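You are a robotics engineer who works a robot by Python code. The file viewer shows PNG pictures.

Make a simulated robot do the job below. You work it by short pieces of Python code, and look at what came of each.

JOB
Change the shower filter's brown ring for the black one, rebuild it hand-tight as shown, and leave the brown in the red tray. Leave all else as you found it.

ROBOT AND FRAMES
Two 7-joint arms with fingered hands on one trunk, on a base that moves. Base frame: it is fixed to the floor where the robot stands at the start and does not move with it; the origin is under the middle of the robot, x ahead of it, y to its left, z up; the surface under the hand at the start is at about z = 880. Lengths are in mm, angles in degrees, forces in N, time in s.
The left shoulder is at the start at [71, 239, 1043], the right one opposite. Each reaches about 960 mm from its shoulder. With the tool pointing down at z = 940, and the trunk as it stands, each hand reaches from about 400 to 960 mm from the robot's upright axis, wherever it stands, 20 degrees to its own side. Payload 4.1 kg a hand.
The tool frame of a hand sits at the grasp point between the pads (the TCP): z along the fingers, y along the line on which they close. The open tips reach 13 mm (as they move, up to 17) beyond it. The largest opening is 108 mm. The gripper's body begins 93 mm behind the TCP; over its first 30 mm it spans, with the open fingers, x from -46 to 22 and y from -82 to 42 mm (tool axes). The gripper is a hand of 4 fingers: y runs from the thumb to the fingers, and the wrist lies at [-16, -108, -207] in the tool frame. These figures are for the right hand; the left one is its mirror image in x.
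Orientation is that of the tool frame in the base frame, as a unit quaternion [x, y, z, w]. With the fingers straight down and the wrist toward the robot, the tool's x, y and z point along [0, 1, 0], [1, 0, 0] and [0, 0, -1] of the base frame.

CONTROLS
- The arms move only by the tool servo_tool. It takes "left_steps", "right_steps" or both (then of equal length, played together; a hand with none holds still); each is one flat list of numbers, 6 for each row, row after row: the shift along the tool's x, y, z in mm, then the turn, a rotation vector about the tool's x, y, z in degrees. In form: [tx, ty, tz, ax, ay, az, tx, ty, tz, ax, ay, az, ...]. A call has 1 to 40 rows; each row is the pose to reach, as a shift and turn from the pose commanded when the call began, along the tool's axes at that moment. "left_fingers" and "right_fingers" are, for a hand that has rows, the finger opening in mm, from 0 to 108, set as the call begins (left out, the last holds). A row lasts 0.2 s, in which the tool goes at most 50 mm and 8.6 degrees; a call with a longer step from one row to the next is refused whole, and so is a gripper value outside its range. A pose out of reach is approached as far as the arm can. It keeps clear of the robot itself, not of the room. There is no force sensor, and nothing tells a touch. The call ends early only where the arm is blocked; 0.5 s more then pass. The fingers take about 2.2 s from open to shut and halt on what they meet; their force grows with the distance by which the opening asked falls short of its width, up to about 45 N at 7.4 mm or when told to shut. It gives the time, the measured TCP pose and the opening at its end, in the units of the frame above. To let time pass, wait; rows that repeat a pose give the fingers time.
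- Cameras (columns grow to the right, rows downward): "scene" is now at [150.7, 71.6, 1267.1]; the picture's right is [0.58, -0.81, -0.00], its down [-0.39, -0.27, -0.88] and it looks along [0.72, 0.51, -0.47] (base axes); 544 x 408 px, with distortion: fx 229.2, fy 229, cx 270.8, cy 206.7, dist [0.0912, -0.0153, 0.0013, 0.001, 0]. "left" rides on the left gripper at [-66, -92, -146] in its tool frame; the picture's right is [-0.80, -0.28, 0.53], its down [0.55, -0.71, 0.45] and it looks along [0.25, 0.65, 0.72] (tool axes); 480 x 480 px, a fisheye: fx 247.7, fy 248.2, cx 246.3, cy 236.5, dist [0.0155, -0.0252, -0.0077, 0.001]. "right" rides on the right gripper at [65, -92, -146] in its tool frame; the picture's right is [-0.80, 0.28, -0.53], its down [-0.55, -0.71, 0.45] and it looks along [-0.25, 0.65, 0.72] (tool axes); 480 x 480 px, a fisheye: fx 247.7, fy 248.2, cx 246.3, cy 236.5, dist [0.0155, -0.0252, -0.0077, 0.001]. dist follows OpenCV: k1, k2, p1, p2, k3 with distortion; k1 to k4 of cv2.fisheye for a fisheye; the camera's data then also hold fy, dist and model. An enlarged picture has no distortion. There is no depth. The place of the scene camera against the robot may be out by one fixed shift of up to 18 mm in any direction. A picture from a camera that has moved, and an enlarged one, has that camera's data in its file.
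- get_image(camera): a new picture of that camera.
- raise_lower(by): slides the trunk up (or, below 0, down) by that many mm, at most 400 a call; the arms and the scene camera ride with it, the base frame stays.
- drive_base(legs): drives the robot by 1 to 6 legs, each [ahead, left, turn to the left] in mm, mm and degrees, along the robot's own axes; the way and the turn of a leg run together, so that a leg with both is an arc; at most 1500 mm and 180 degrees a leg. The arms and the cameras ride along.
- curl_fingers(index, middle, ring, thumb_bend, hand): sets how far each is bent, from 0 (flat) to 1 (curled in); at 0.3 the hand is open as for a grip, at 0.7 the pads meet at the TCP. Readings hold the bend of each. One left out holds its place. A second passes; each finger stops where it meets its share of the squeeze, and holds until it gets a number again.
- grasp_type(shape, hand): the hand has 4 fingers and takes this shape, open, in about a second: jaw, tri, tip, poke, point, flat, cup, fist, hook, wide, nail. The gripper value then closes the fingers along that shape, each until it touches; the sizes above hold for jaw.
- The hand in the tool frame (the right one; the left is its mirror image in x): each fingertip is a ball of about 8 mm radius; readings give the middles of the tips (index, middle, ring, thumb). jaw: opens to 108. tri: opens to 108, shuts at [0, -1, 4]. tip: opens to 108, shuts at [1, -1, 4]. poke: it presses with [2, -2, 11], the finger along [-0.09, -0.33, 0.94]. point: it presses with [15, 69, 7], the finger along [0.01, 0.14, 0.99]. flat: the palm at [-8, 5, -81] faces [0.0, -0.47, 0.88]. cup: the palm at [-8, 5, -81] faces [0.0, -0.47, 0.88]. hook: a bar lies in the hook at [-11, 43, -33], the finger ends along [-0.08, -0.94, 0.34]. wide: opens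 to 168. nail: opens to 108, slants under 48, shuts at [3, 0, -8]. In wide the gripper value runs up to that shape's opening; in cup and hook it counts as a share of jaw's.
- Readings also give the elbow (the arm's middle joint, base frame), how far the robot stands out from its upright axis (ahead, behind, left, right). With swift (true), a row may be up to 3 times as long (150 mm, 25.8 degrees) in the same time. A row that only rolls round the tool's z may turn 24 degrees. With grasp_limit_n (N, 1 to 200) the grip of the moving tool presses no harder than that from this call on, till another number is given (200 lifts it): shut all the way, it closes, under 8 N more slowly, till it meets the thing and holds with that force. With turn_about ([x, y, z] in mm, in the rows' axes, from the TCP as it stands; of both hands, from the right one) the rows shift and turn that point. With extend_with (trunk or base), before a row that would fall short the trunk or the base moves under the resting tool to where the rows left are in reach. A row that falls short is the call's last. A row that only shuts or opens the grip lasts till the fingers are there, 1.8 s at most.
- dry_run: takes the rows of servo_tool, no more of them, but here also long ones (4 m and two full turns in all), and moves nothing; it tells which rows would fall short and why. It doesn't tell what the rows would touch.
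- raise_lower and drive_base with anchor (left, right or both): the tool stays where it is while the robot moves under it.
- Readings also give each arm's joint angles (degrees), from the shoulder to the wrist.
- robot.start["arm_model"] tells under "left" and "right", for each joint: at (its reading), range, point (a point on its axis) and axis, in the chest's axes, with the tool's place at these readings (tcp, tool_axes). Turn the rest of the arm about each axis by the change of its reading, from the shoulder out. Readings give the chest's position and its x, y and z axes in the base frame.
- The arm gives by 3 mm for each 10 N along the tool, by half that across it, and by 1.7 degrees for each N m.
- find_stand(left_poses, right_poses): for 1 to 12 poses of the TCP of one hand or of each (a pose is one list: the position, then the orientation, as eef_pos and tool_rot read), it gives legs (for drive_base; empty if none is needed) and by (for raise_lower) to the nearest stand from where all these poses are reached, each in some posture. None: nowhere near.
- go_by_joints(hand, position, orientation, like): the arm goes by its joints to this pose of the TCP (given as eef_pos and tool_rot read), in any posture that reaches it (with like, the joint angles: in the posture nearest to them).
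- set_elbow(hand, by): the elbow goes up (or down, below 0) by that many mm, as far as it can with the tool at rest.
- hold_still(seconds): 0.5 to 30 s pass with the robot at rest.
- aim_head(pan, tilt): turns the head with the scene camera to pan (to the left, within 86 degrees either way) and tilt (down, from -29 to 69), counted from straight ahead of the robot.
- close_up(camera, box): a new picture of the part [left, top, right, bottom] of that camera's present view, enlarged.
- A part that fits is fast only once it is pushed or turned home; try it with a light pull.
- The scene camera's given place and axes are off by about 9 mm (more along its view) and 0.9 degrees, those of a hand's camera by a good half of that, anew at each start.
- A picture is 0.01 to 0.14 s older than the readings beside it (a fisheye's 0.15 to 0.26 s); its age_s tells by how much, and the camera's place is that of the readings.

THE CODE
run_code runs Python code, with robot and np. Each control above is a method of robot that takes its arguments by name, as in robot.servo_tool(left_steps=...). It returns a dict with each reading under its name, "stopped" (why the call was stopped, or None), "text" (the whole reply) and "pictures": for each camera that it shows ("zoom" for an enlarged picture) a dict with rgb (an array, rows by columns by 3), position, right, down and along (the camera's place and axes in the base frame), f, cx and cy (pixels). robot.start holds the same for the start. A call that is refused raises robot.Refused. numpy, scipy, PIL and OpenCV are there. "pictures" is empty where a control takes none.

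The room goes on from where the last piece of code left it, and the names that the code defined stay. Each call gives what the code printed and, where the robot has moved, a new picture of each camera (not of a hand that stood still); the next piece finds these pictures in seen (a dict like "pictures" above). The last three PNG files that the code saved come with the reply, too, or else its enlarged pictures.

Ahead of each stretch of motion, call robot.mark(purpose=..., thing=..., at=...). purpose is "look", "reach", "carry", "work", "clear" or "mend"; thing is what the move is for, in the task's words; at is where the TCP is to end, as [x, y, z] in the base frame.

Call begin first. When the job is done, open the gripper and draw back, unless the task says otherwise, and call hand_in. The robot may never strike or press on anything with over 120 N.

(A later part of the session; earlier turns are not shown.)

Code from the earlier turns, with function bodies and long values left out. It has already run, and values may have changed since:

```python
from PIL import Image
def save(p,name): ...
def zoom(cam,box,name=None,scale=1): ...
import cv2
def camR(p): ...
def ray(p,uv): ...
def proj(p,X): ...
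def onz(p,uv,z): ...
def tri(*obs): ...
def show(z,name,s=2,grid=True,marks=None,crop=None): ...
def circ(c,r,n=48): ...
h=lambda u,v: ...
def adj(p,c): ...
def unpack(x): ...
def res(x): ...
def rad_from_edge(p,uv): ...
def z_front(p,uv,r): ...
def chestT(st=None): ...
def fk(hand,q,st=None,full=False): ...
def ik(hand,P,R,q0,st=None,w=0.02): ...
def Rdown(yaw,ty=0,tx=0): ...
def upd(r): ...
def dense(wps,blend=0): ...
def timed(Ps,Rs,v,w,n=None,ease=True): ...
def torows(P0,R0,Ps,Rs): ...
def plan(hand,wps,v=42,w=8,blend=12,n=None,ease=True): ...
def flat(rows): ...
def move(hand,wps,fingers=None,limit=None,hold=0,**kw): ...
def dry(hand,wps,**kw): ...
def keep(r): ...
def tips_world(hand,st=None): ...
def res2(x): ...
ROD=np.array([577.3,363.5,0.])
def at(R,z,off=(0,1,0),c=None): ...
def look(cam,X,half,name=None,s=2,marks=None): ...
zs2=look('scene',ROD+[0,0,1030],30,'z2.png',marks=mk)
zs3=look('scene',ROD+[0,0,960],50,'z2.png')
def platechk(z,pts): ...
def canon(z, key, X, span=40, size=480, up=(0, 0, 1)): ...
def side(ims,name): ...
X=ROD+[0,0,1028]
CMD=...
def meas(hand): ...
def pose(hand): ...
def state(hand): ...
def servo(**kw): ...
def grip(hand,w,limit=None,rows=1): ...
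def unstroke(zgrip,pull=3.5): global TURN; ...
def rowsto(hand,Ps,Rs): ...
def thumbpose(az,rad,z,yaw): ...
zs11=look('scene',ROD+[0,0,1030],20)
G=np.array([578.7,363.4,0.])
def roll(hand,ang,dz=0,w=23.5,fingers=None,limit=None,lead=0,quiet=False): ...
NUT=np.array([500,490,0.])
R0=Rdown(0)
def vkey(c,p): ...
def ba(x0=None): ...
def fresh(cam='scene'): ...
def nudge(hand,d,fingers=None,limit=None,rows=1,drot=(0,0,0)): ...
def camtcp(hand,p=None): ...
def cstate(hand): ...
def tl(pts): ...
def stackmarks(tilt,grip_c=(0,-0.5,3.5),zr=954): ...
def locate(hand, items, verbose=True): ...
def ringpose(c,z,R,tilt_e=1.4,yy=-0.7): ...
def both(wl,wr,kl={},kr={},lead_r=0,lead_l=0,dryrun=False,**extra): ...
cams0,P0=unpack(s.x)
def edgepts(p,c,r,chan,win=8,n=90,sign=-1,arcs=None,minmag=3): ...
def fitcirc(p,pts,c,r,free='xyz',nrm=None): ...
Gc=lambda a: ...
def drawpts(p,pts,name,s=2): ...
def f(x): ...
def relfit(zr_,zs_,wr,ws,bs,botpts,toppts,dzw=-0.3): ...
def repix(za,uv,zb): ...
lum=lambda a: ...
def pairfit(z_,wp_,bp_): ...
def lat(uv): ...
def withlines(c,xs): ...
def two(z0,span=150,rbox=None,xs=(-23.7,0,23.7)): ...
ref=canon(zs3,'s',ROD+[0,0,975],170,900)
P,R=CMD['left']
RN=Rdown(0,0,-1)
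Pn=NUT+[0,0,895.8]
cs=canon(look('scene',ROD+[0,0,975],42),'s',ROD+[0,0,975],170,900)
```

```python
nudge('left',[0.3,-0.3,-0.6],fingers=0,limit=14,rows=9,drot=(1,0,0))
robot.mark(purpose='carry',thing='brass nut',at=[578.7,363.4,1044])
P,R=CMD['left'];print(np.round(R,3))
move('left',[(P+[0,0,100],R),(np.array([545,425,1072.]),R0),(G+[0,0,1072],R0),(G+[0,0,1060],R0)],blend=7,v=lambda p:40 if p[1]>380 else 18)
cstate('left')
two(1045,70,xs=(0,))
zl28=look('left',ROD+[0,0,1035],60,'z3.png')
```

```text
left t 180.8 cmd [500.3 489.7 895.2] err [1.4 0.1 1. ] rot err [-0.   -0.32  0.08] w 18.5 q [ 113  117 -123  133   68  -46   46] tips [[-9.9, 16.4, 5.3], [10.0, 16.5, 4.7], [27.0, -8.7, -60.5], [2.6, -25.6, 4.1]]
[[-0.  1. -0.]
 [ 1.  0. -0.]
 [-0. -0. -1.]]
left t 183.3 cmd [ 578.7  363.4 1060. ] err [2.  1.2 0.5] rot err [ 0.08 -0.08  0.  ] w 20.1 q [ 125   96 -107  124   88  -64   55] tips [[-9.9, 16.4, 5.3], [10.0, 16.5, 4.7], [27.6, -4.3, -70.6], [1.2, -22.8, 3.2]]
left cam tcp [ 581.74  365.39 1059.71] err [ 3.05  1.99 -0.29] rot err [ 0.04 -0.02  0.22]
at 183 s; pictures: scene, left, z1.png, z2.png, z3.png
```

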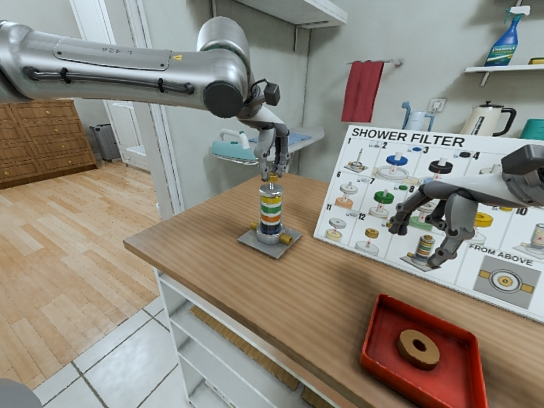

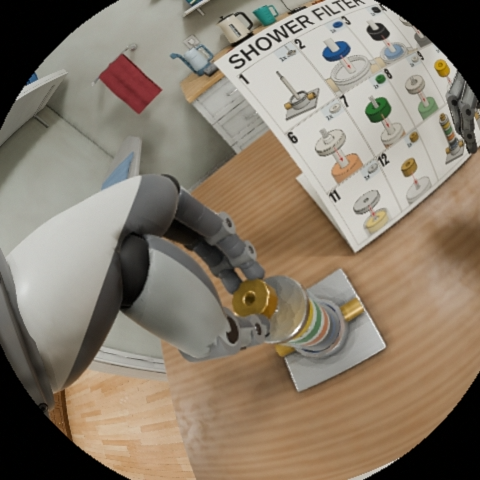

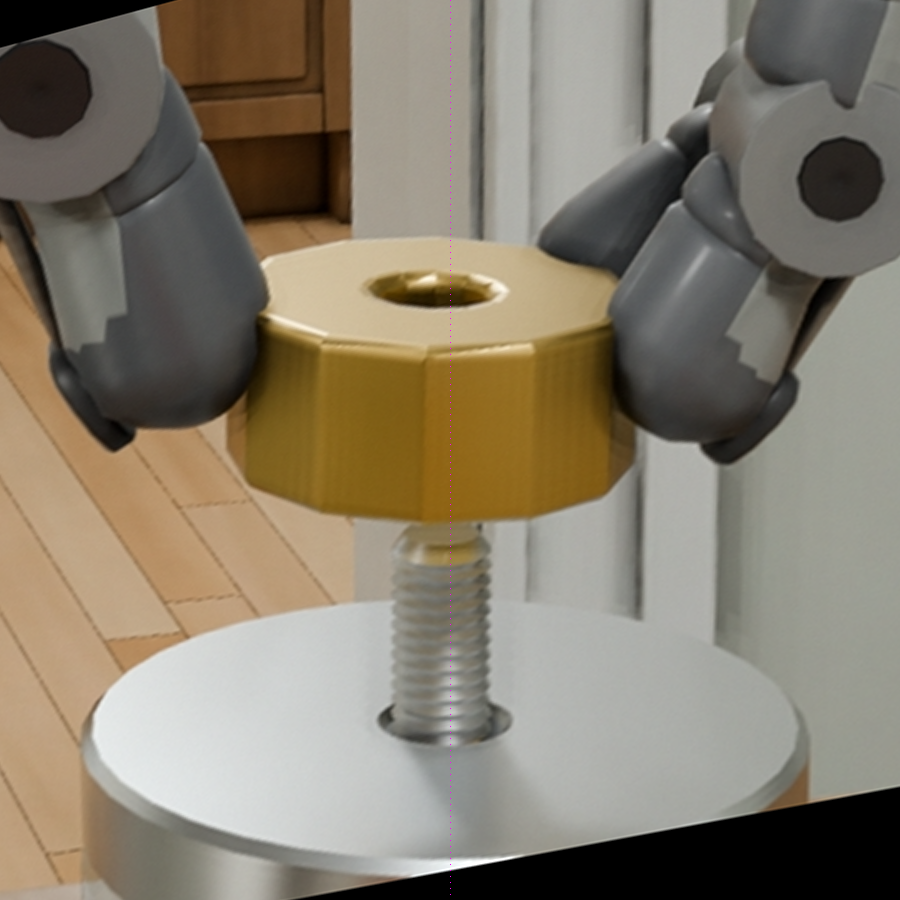

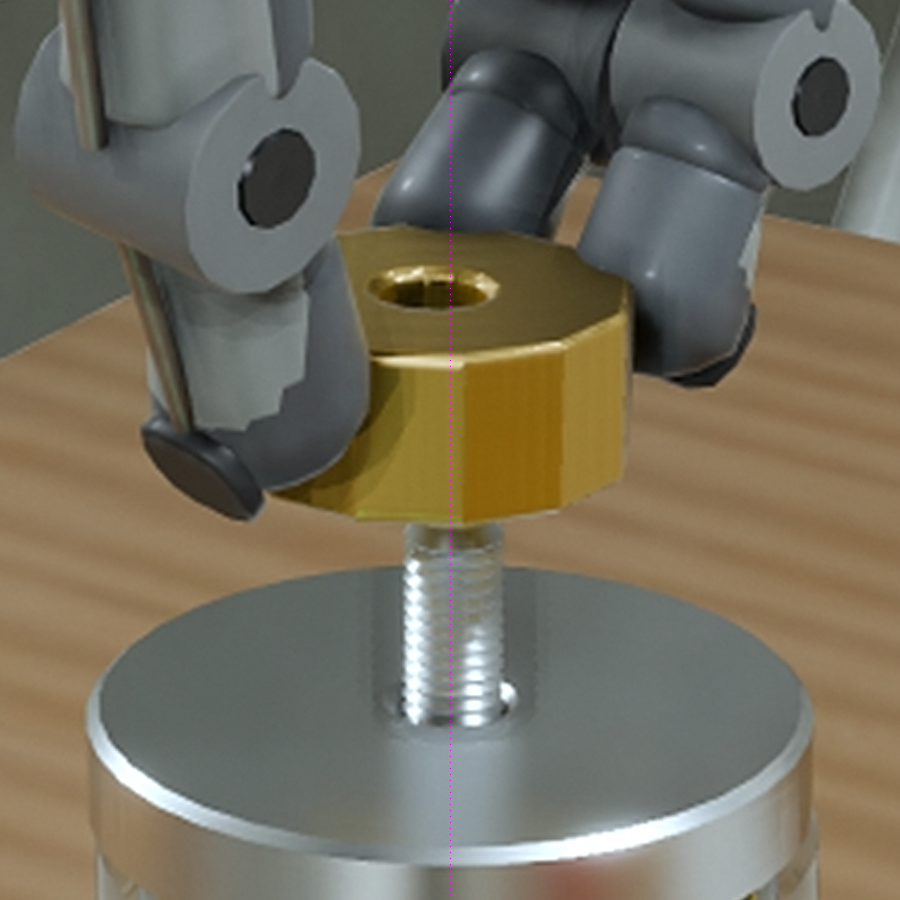

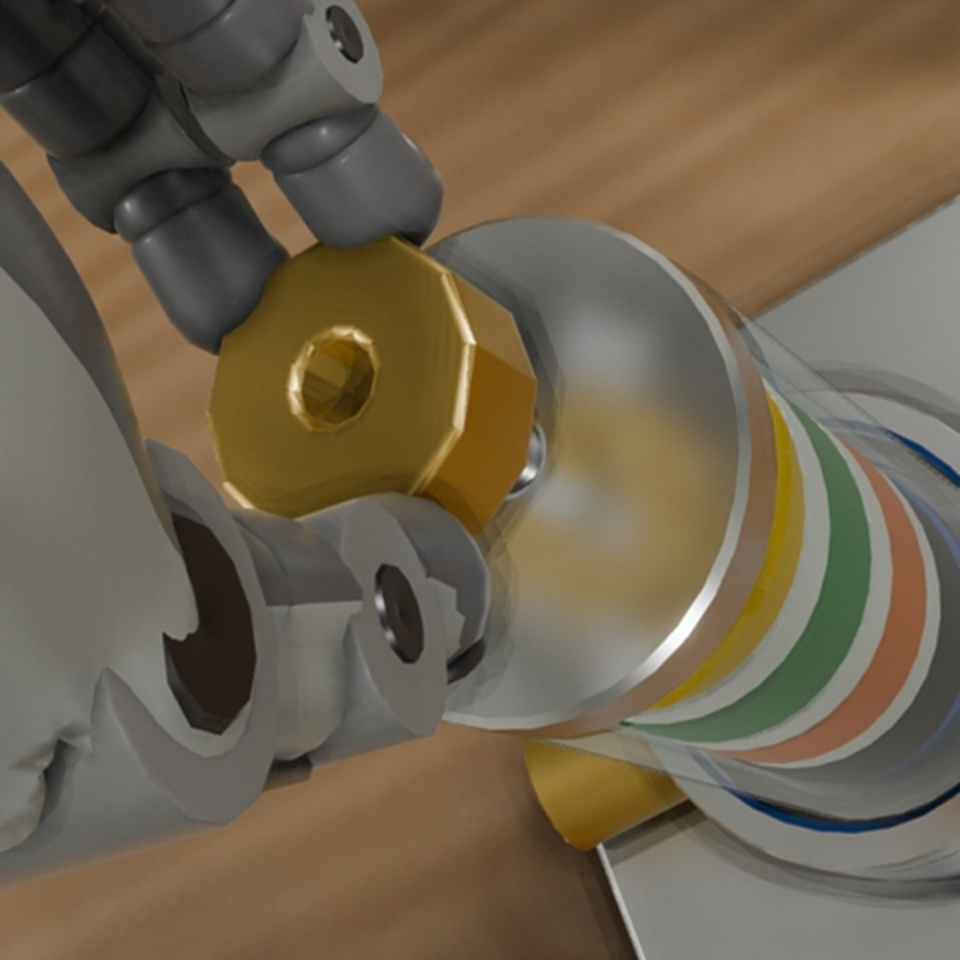

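```python
P,R=CMD['left']
move('left',[(P+[0.3,-2.0,-1.5],R),(P+[0.3,-2.0,-9],R)],v=3,blend=0)
cstate('left')
two(1040,70,xs=(0,))
zl29=look('left',ROD+[0,0,1035],60,'z3.png')
```

```text
left t 184.8 cmd [ 579.   361.4 1051. ] err [1.  0.8 3.9] rot err [-0.    0.    0.16] w 20.7 q [ 125   96 -108  125   86  -63   56] tips [[-9.9, 16.4, 5.3], [10.0, 16.5, 4.7], [27.6, -4.3, -70.6], [1.2, -22.8, 3.2]]
left cam tcp [ 580.4   362.58 1054.68] err [1.4  1.18 3.68] rot err [-0.06  0.08  0.13]
at 185 s; pictures: scene, left, z1.png, z2.png, z3.png
```

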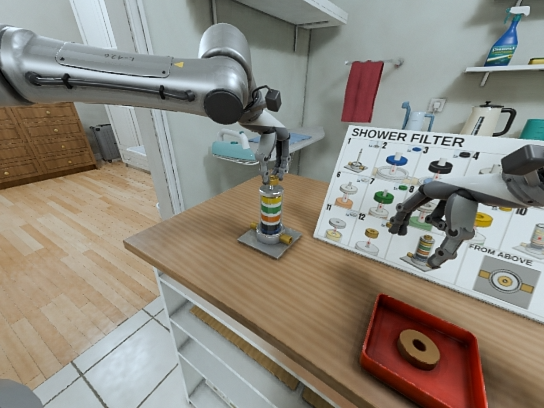

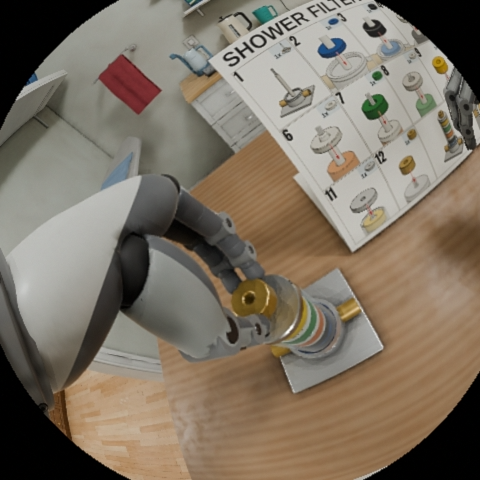

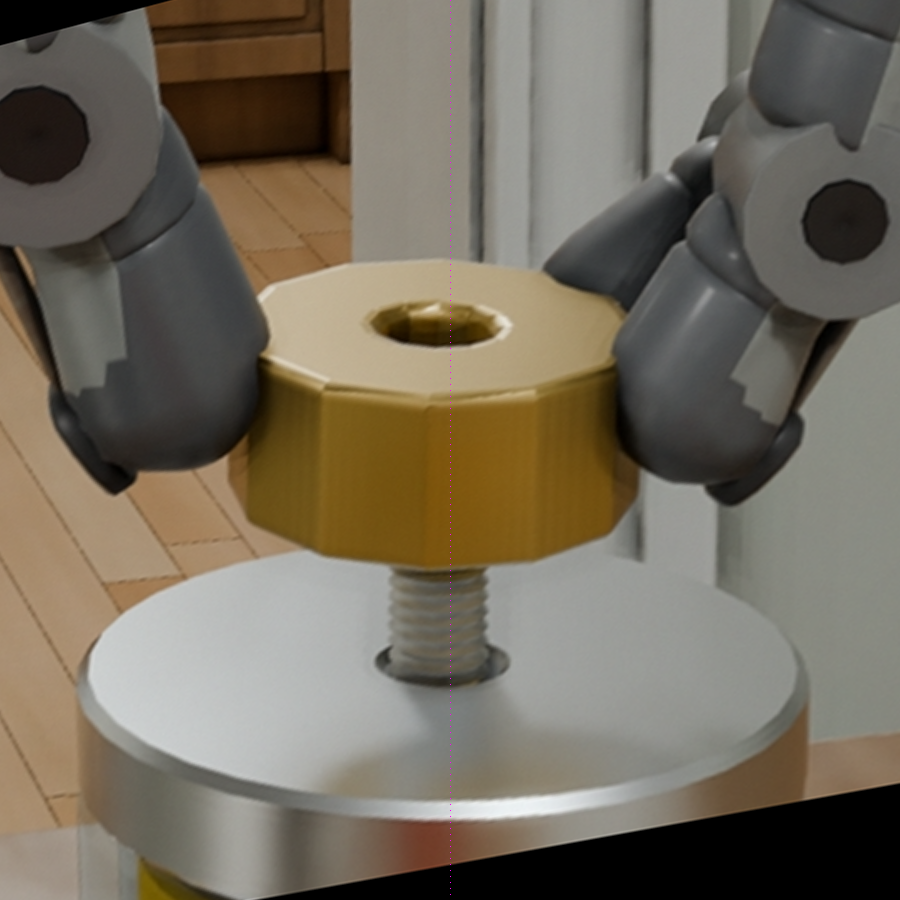

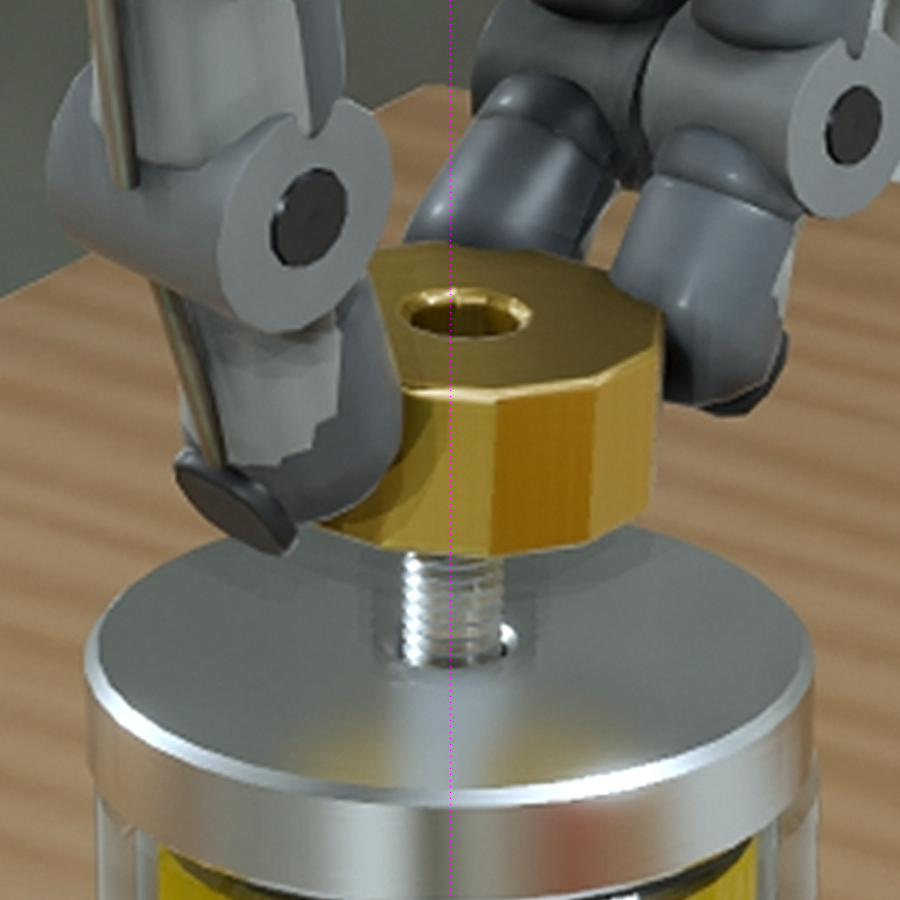

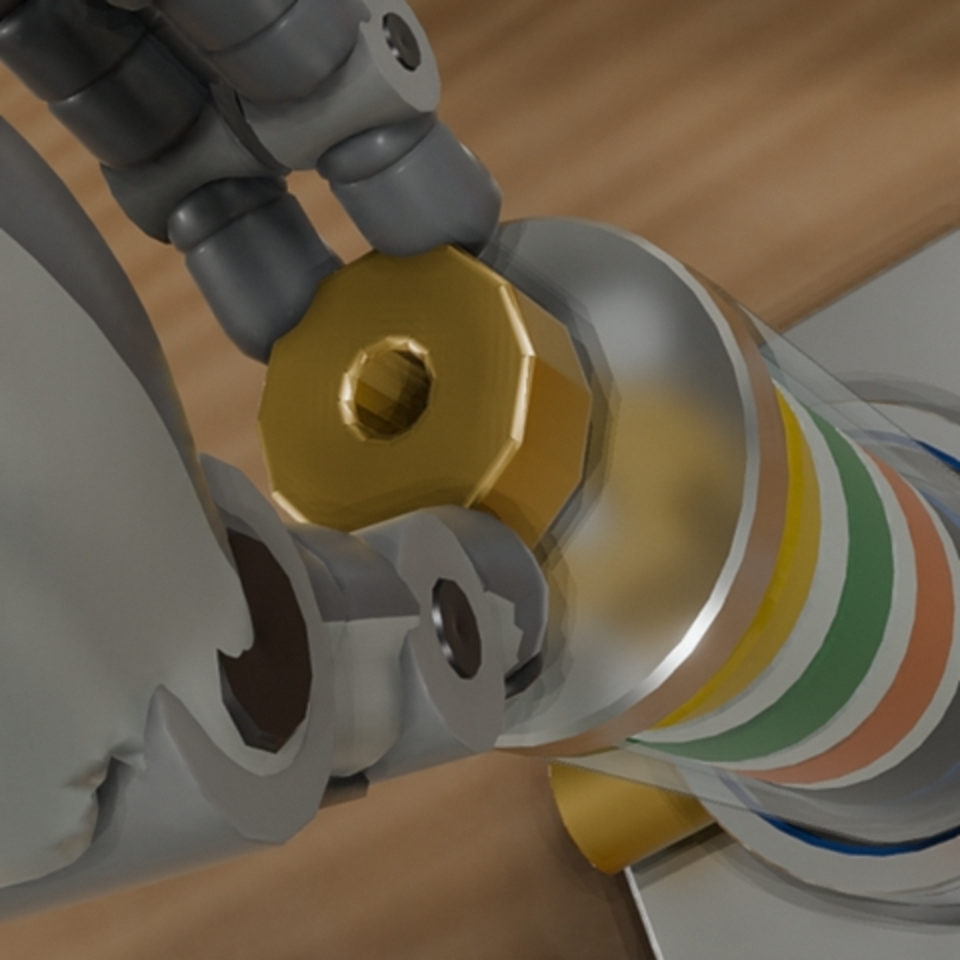

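```python
robot.mark(purpose='work',thing='brass nut',at=[578.7,363.4,1044])
P,R=CMD['left']
rows=[]
fr_=[0.0,0.05,0.17,0.33,0.5,0.67,0.83,0.95,1.0]
for i,t in enumerate(fr_):
    sh=np.array([0.7+0.6*t,1.0+0.6*t,1.0-6.0*t])
    rows.append(np.r_[sh@R,0,0,135*t])
servo(left_steps=flat(rows),turn_about=[0,-2.3,0]);state('left');cstate('left')
two(1040,70,xs=(0,))
zl30=look('left',ROD+[0,0,1035],60,'z3.png')
```

```text
left t 187.1 cmd [ 576.37  361.37 1046.  ] err [2.03 0.53 0.5 ] rot err [-0.27  0.24  0.18] w 20.3 q [ 106   72  -88   75  149 -110 -100] tips [[-9.9, 16.4, 5.3], [9.3, 16.7, 4.9], [27.6, -4.3, -70.6], [1.2, -22.8, 3.2]]
left cam tcp [ 577.17  361.33 1047.56] err [ 0.8  -0.04  1.56] rot err [-0.15  0.19  0.21]
at 187 s; pictures: scene, left, z1.png, z2.png, z3.png
```

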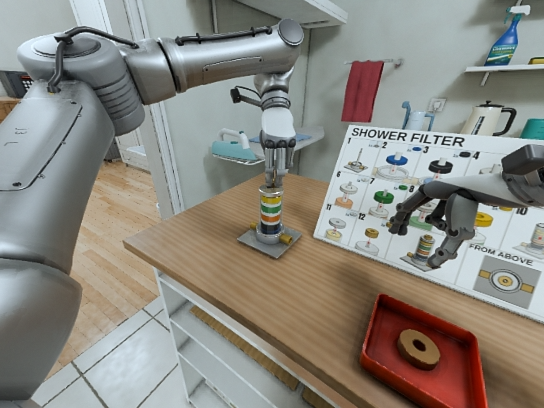

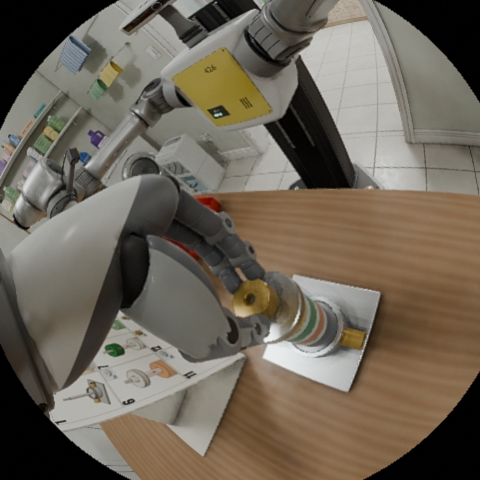

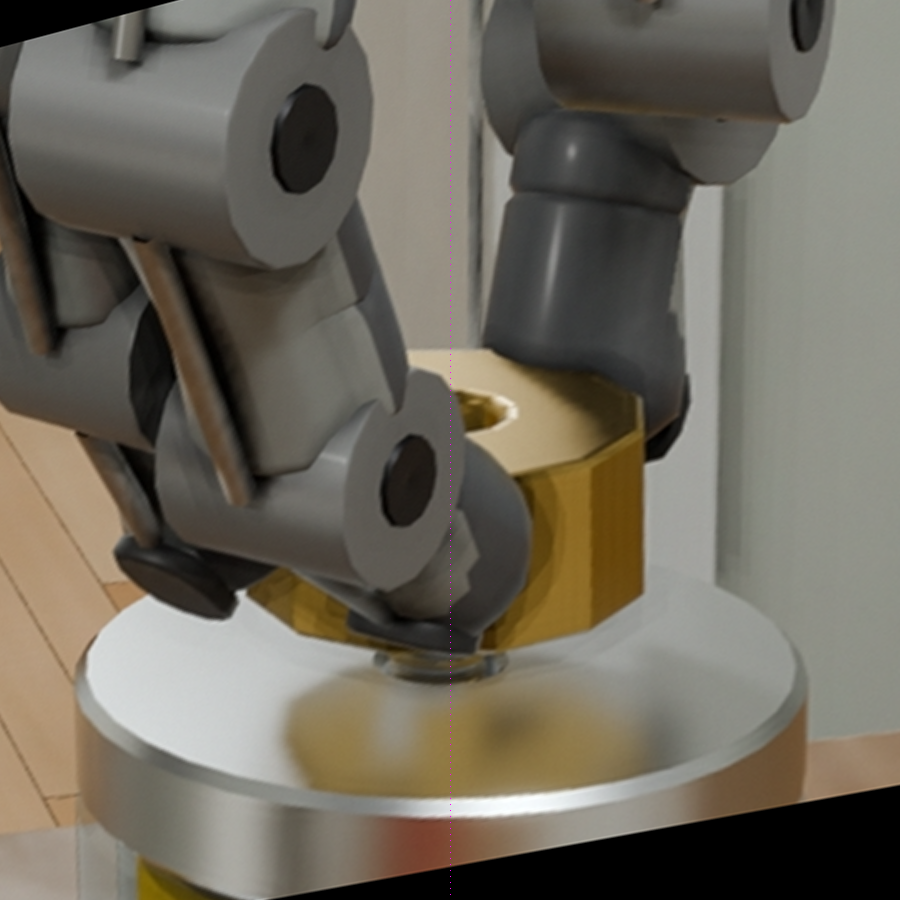

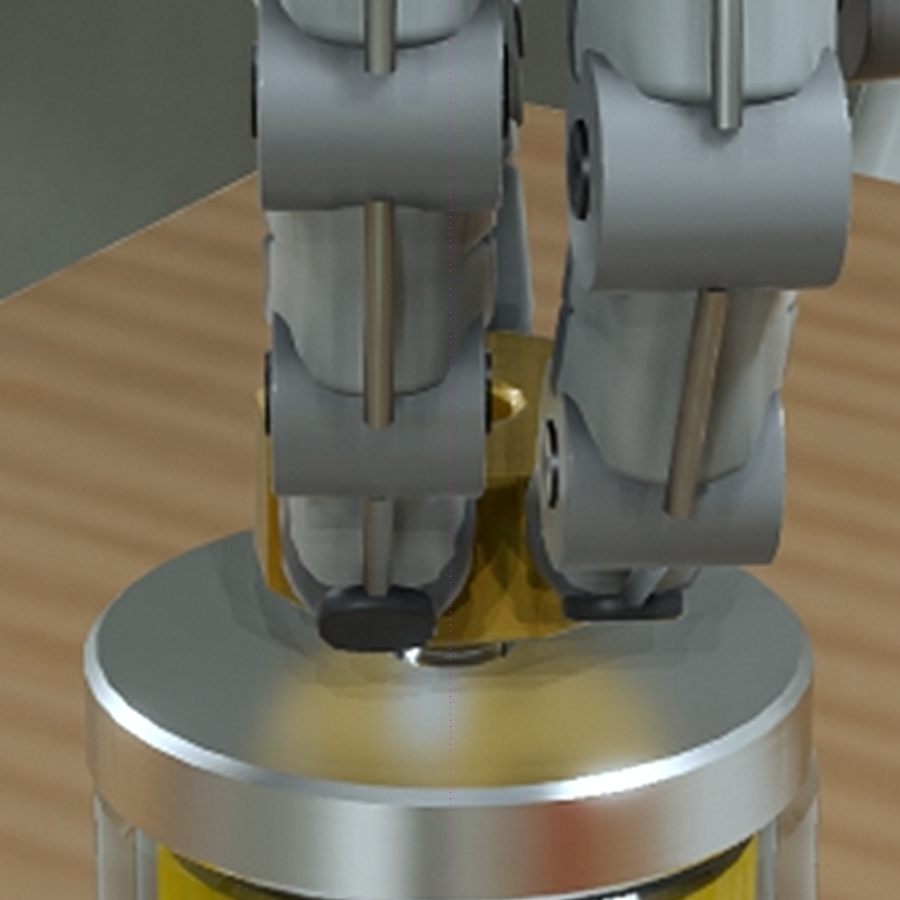

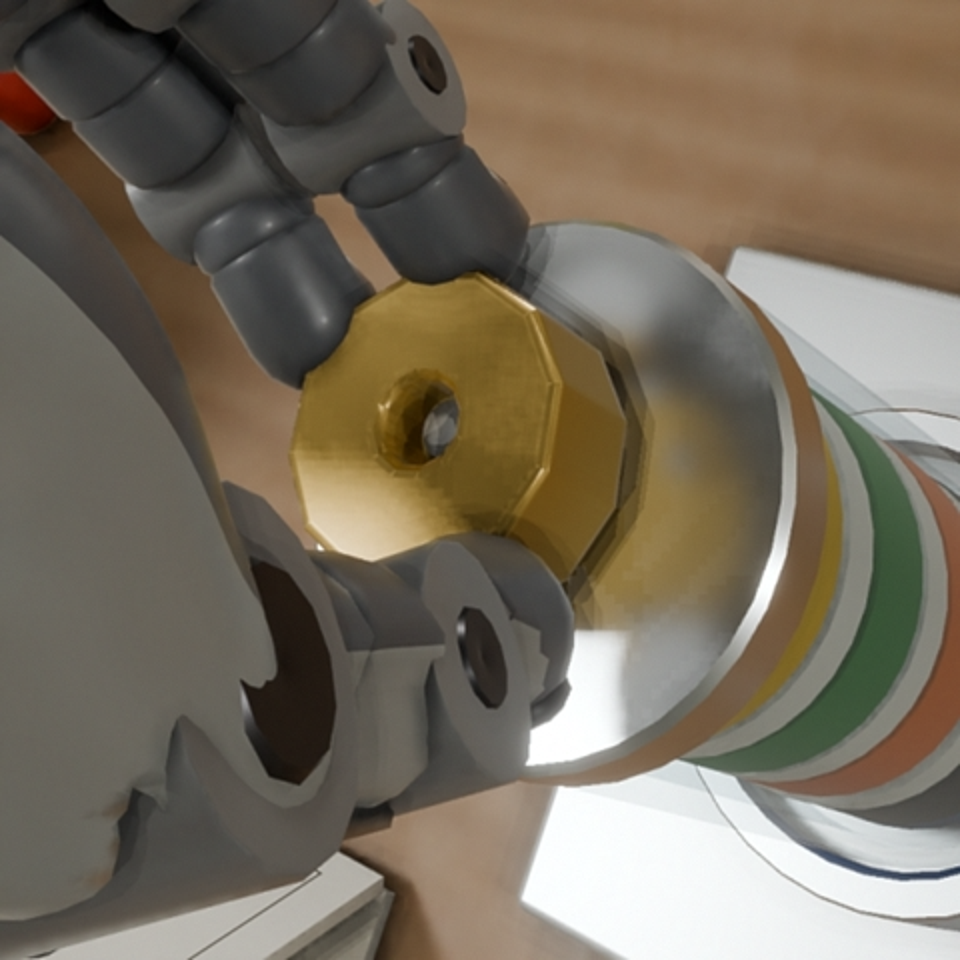

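```python
def back(z,ang=235):
    P,R=CMD['left'];d=(G+[0,0,z]-P)@R
    prof=lambda n:np.minimum(1,np.minimum((np.arange(n)+1)/2,(n-np.arange(n))/2))
    n=1
    while prof(n).sum()*23.5<ang: n+=1
    f=np.r_[0,0,np.cumsum(prof(n))/prof(n).sum()]
    servo(left_steps=flat([[d[0]*t,d[1]*t,d[2]*t,0,0,-ang*t] for t in f]),left_fingers=38)
    return look('scene',ROD+[0,0,1030],20)
def tight(dz=-2.0,ang=235,limit=20,w=23.5):
    roll('left',-ang,dz=dz,fingers=0,limit=limit,lead=3,w=w)
t1=back(1044.0)
tight(-2.5)
t2=back(1043.0)
side([canon(z,'s',X,70,500) for z in (zs11,t1,t2)],'z2.png')
```

```text
left t 194.8 cmd [ 578.7  363.4 1041.5] err [ 0.5 -0.5  1.3] rot err [-0.1   0.66  0.03] w 22.8 q [ 106   72  -88   75  148 -110 -101] tips [[-10.2, 18.2, 4.4], [10.5, 18.6, 4.1], [26.9, -4.1, -71.0], [1.1, -19.5, 3.0]]
at 199 s; pictures: scene, left, z2.png
```

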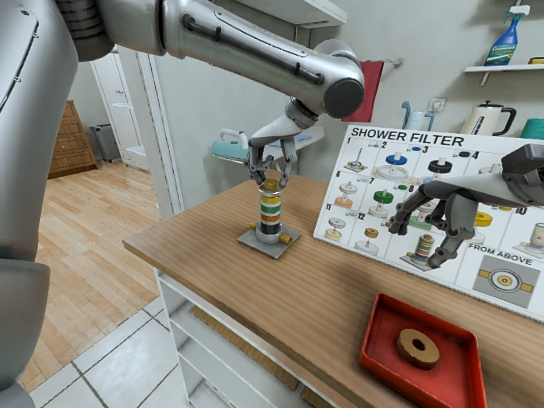

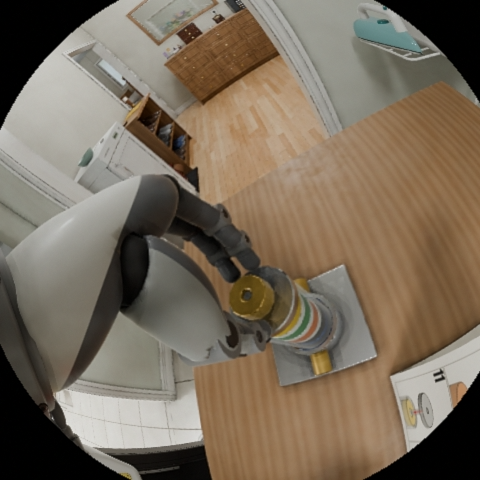

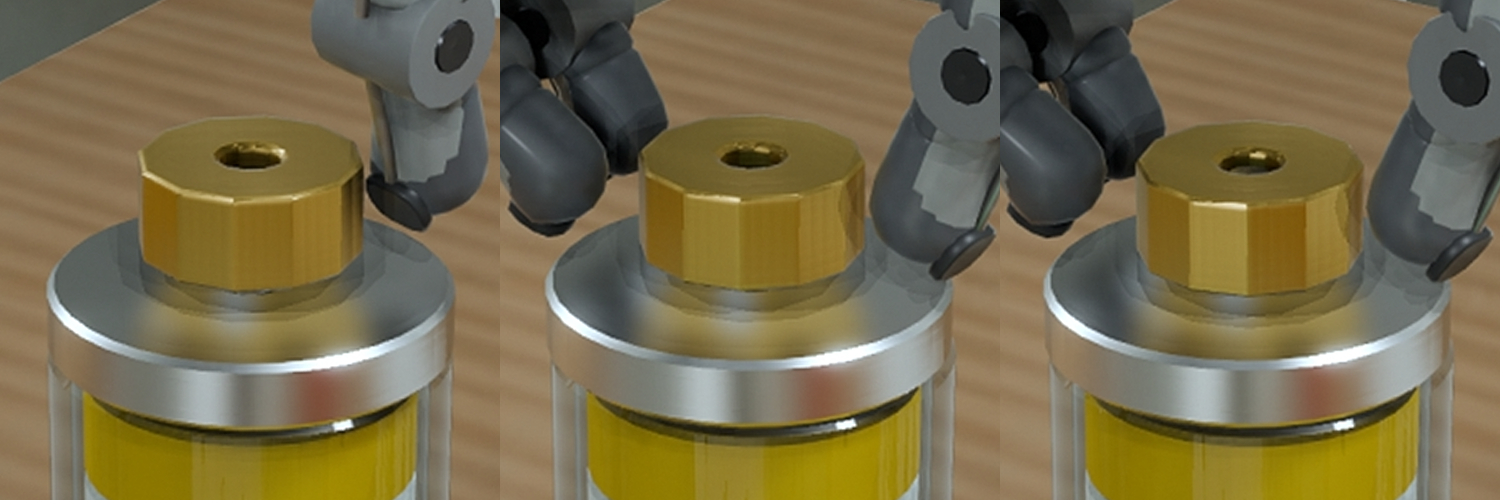

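```python
ts=[]
for z_ in (1042.2,1041.4,1040.8,1040.4):
    tight(-1.2);ts.append(back(z_))
side([canon(z,'s',X,70,500) for z in (ts[0],ts[1],ts[2])],'z1.png')
side([canon(z,'s',X,50,750) for z in (zs2,ts[3])],'z2.png')
```

```text
left t 202.5 cmd [ 578.7  363.4 1041.8] err [-0.1  0.   0.8] rot err [0.07 0.47 0.18] w 21.1 q [ 106   72  -87   75  148 -110 -100] tips [[-10.1, 18.2, 4.9], [9.2, 19.1, 3.9], [27.1, -4.3, -70.7], [1.1, -19.4, 3.2]]
left t 210.4 cmd [ 578.7  363.4 1041. ] err [ 1.9 -1.2  1.4] rot err [-0.23  0.34  0.03] w 23.3 q [ 105   72  -86   75  148 -110 -100] tips [[-9.2, 18.6, 3.9], [10.4, 17.6, 3.8], [27.2, -5.8, -71.2], [1.1, -20.1, 1.8]]
left t 218.2 cmd [ 578.7  363.4 1040.2] err [-0.4  0.3 -0.1] rot err [0.07 0.47 0.03] w 23.3 q [ 105   72  -87   75  148 -110 -100] tips [[-9.2, 18.7, 3.9], [10.7, 18.6, 3.9], [27.4, -4.1, -71.1], [1.3, -19.5, 1.8]]
left t 226.2 cmd [ 578.7  363.4 1039.6] err [-0.5 -1.6  0.6] rot err [-0.34  0.39 -0.18] w 22.3 q [ 106   72  -88   75  148 -109 -101] tips [[-10.1, 17.9, 4.0], [10.1, 17.5, 4.0], [26.8, -4.6, -70.9], [1.8, -21.1, 1.9]]
at 230 s; pictures: scene, z1.png, z2.png
```

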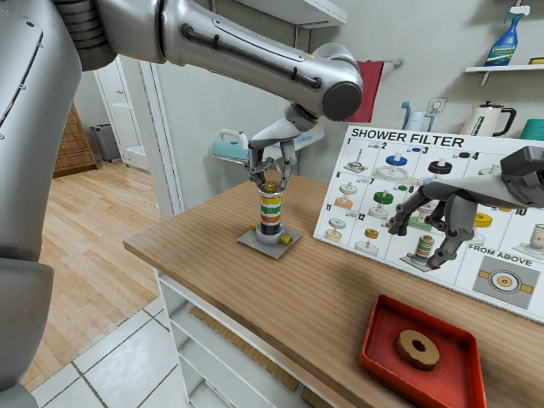

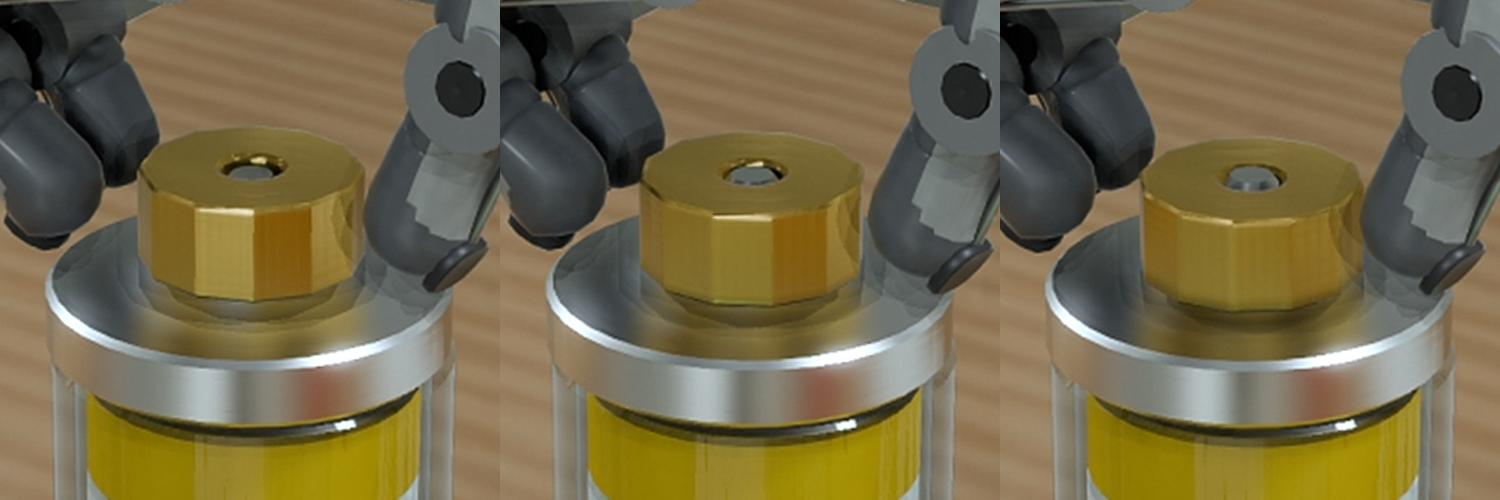

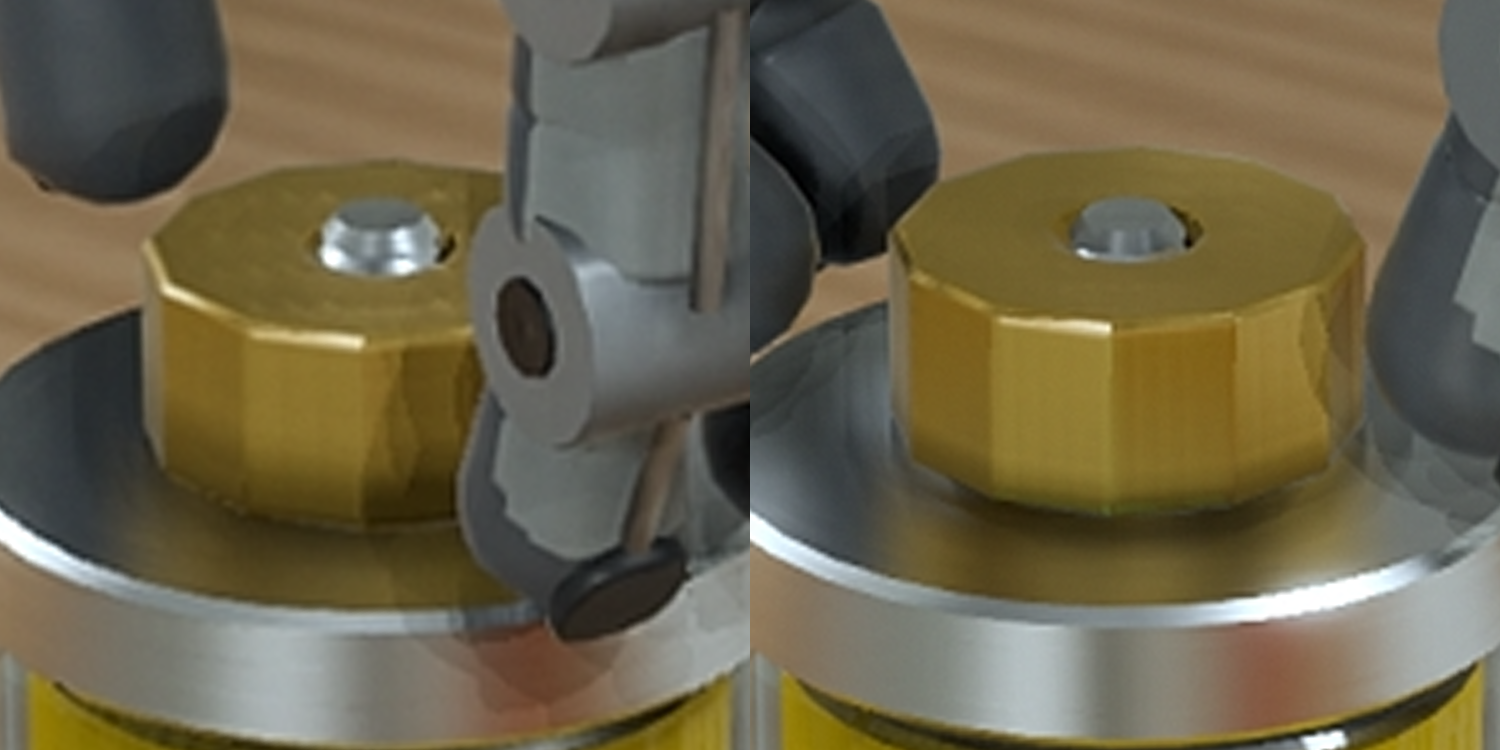

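```python
tight(-0.8)
t7=back(1040.2,ang=175)
side([canon(z,'s',X,50,750) for z in (zs2,t7)],'z2.png')
grip('left',0,limit=25)
NB=zoom('left',[205,250,300,345]);show(NB,'z1.png',2)
print(CMD['left'])
```

```text
left t 233.9 cmd [ 578.7  363.4 1039.6] err [0.1 0.7 0.1] rot err [-0.02  0.26 -0.08] w 21.5 q [ 105   72  -87   75  148 -110 -100] tips [[-10.2, 19.1, 3.7], [11.0, 17.3, 4.6], [27.3, -3.7, -70.8], [0.9, -20.0, 3.3]]
left t 239.1 cmd [ 578.7  363.4 1040.2] err [0.  0.5 2.2] rot err [-0.05 -0.1   0.31] w 21.2 q [ 126   87 -110  127   80  -84  101] tips [[-8.3, 18.6, 3.5], [10.5, 17.5, 3.7], [27.0, -8.6, -66.0], [0.8, -21.6, 2.5]]
(array([ 578.7,  363.4, 1040.2]), array([[-0.64,  0.77, -0.  ],
       [ 0.77,  0.64, -0.  ],
       [-0.  , -0.  , -1.  ]]))
at 239 s; pictures: scene, left, z2.png, z1.png
```

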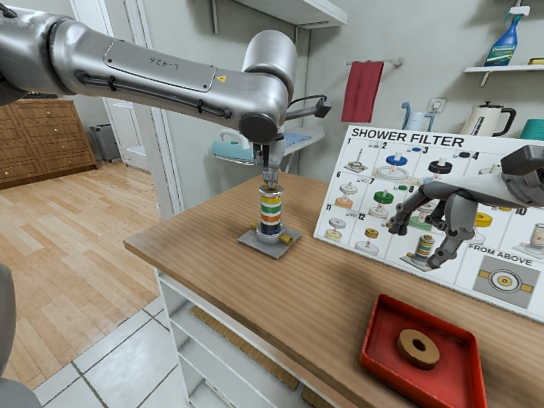

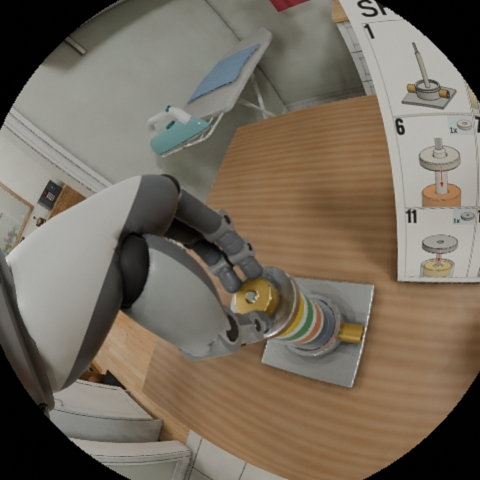

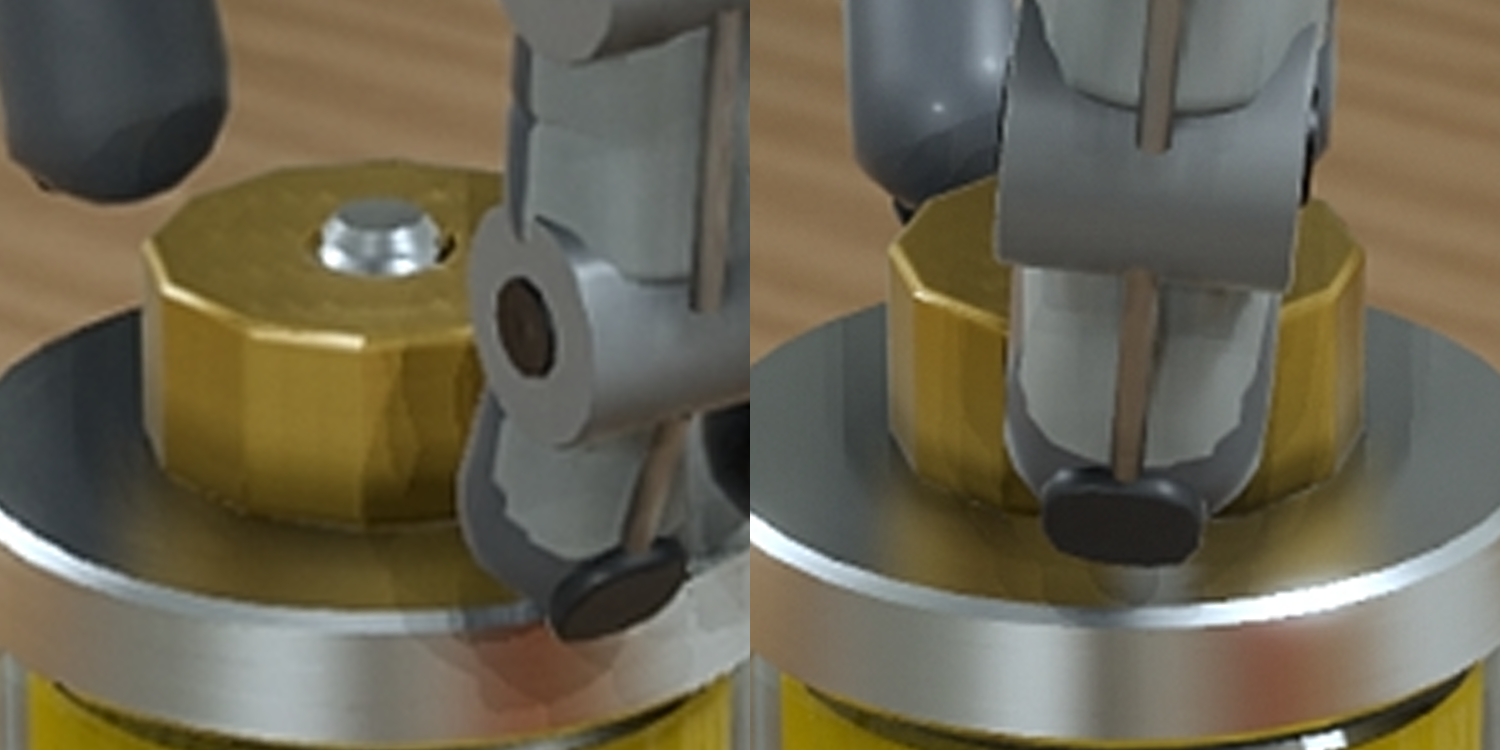

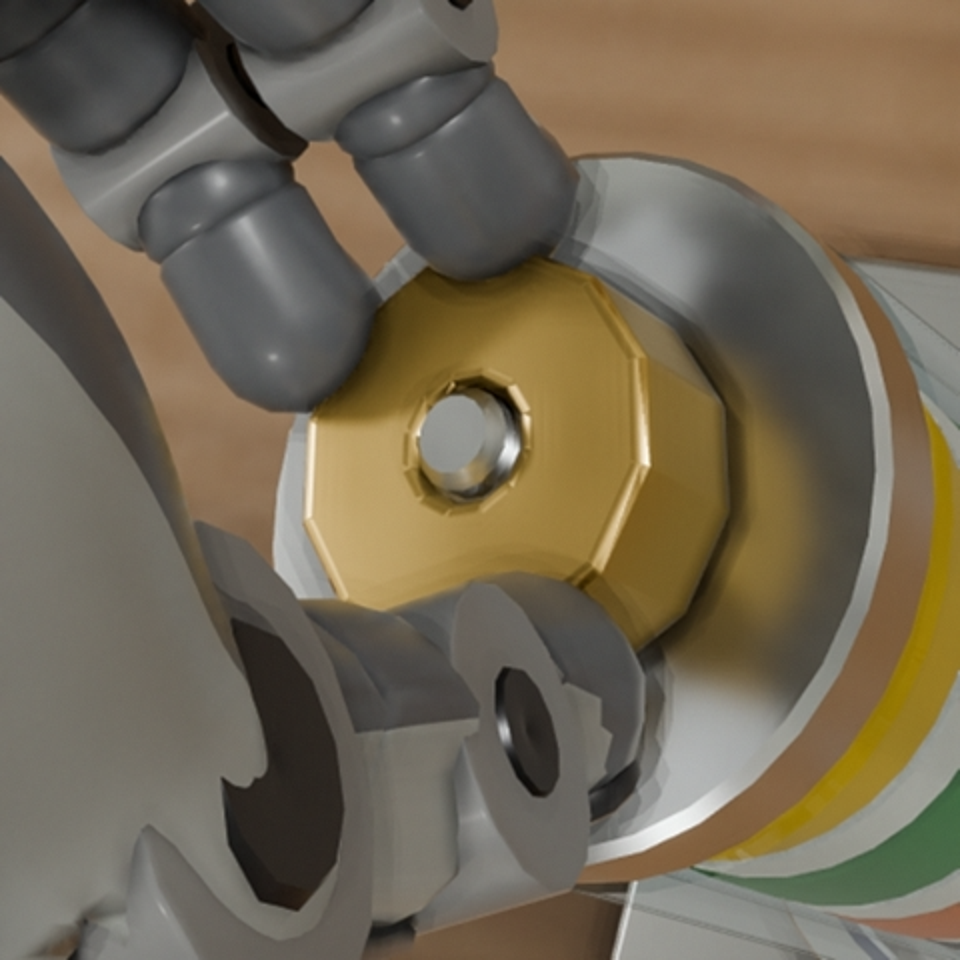

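```python
def nutang(z_,vs):
    p=adj(z_,cams0['l']);Pc,Rc=camtcp('left',z_)
    Q=np.array([onz(p,h(*u),Pc[2]-2.5) for u in vs]);return (Q-Pc)@Rc
NBs=[NB]
def step(a,limit=None,w=10):
    roll('left',-a,dz=-a/360*1.25,w=w,limit=limit,fingers=0 if limit else None);cstate('left')
    NBs.append(zoom('left',[205,250,300,345]))
step(60)
def strip(ims,name):
    Image.fromarray(np.concatenate([cv2.resize(i['rgb'][90:360,110:390],None,fx=2,fy=2,interpolation=cv2.INTER_CUBIC) for i in ims],1)).save(name)
strip(NBs,'z1.png')
t8=look('scene',ROD+[0,0,1030],20)
side([canon(z,'s',X,50,750) for z in (zs2,t8)],'z2.png')
```

```text
left t 241.0 cmd [ 578.7   363.4  1039.99] err [ 0.7  -0.6   5.71] rot err [-0.38  0.15 -0.3 ] w 16.0 q [ 124   97 -108  121   99  -55   28] tips [[-9.4, 11.2, 3.5], [11.9, 15.8, 4.0], [26.5, -4.3, -71.0], [-0.2, -14.3, 1.6]]
left cam tcp [ 581.11  363.47 1045.78] err [2.42 0.07 5.79] rot err [-0.48  0.18 -0.2 ]
at 241 s; pictures: scene, left, z1.png, z2.png
```

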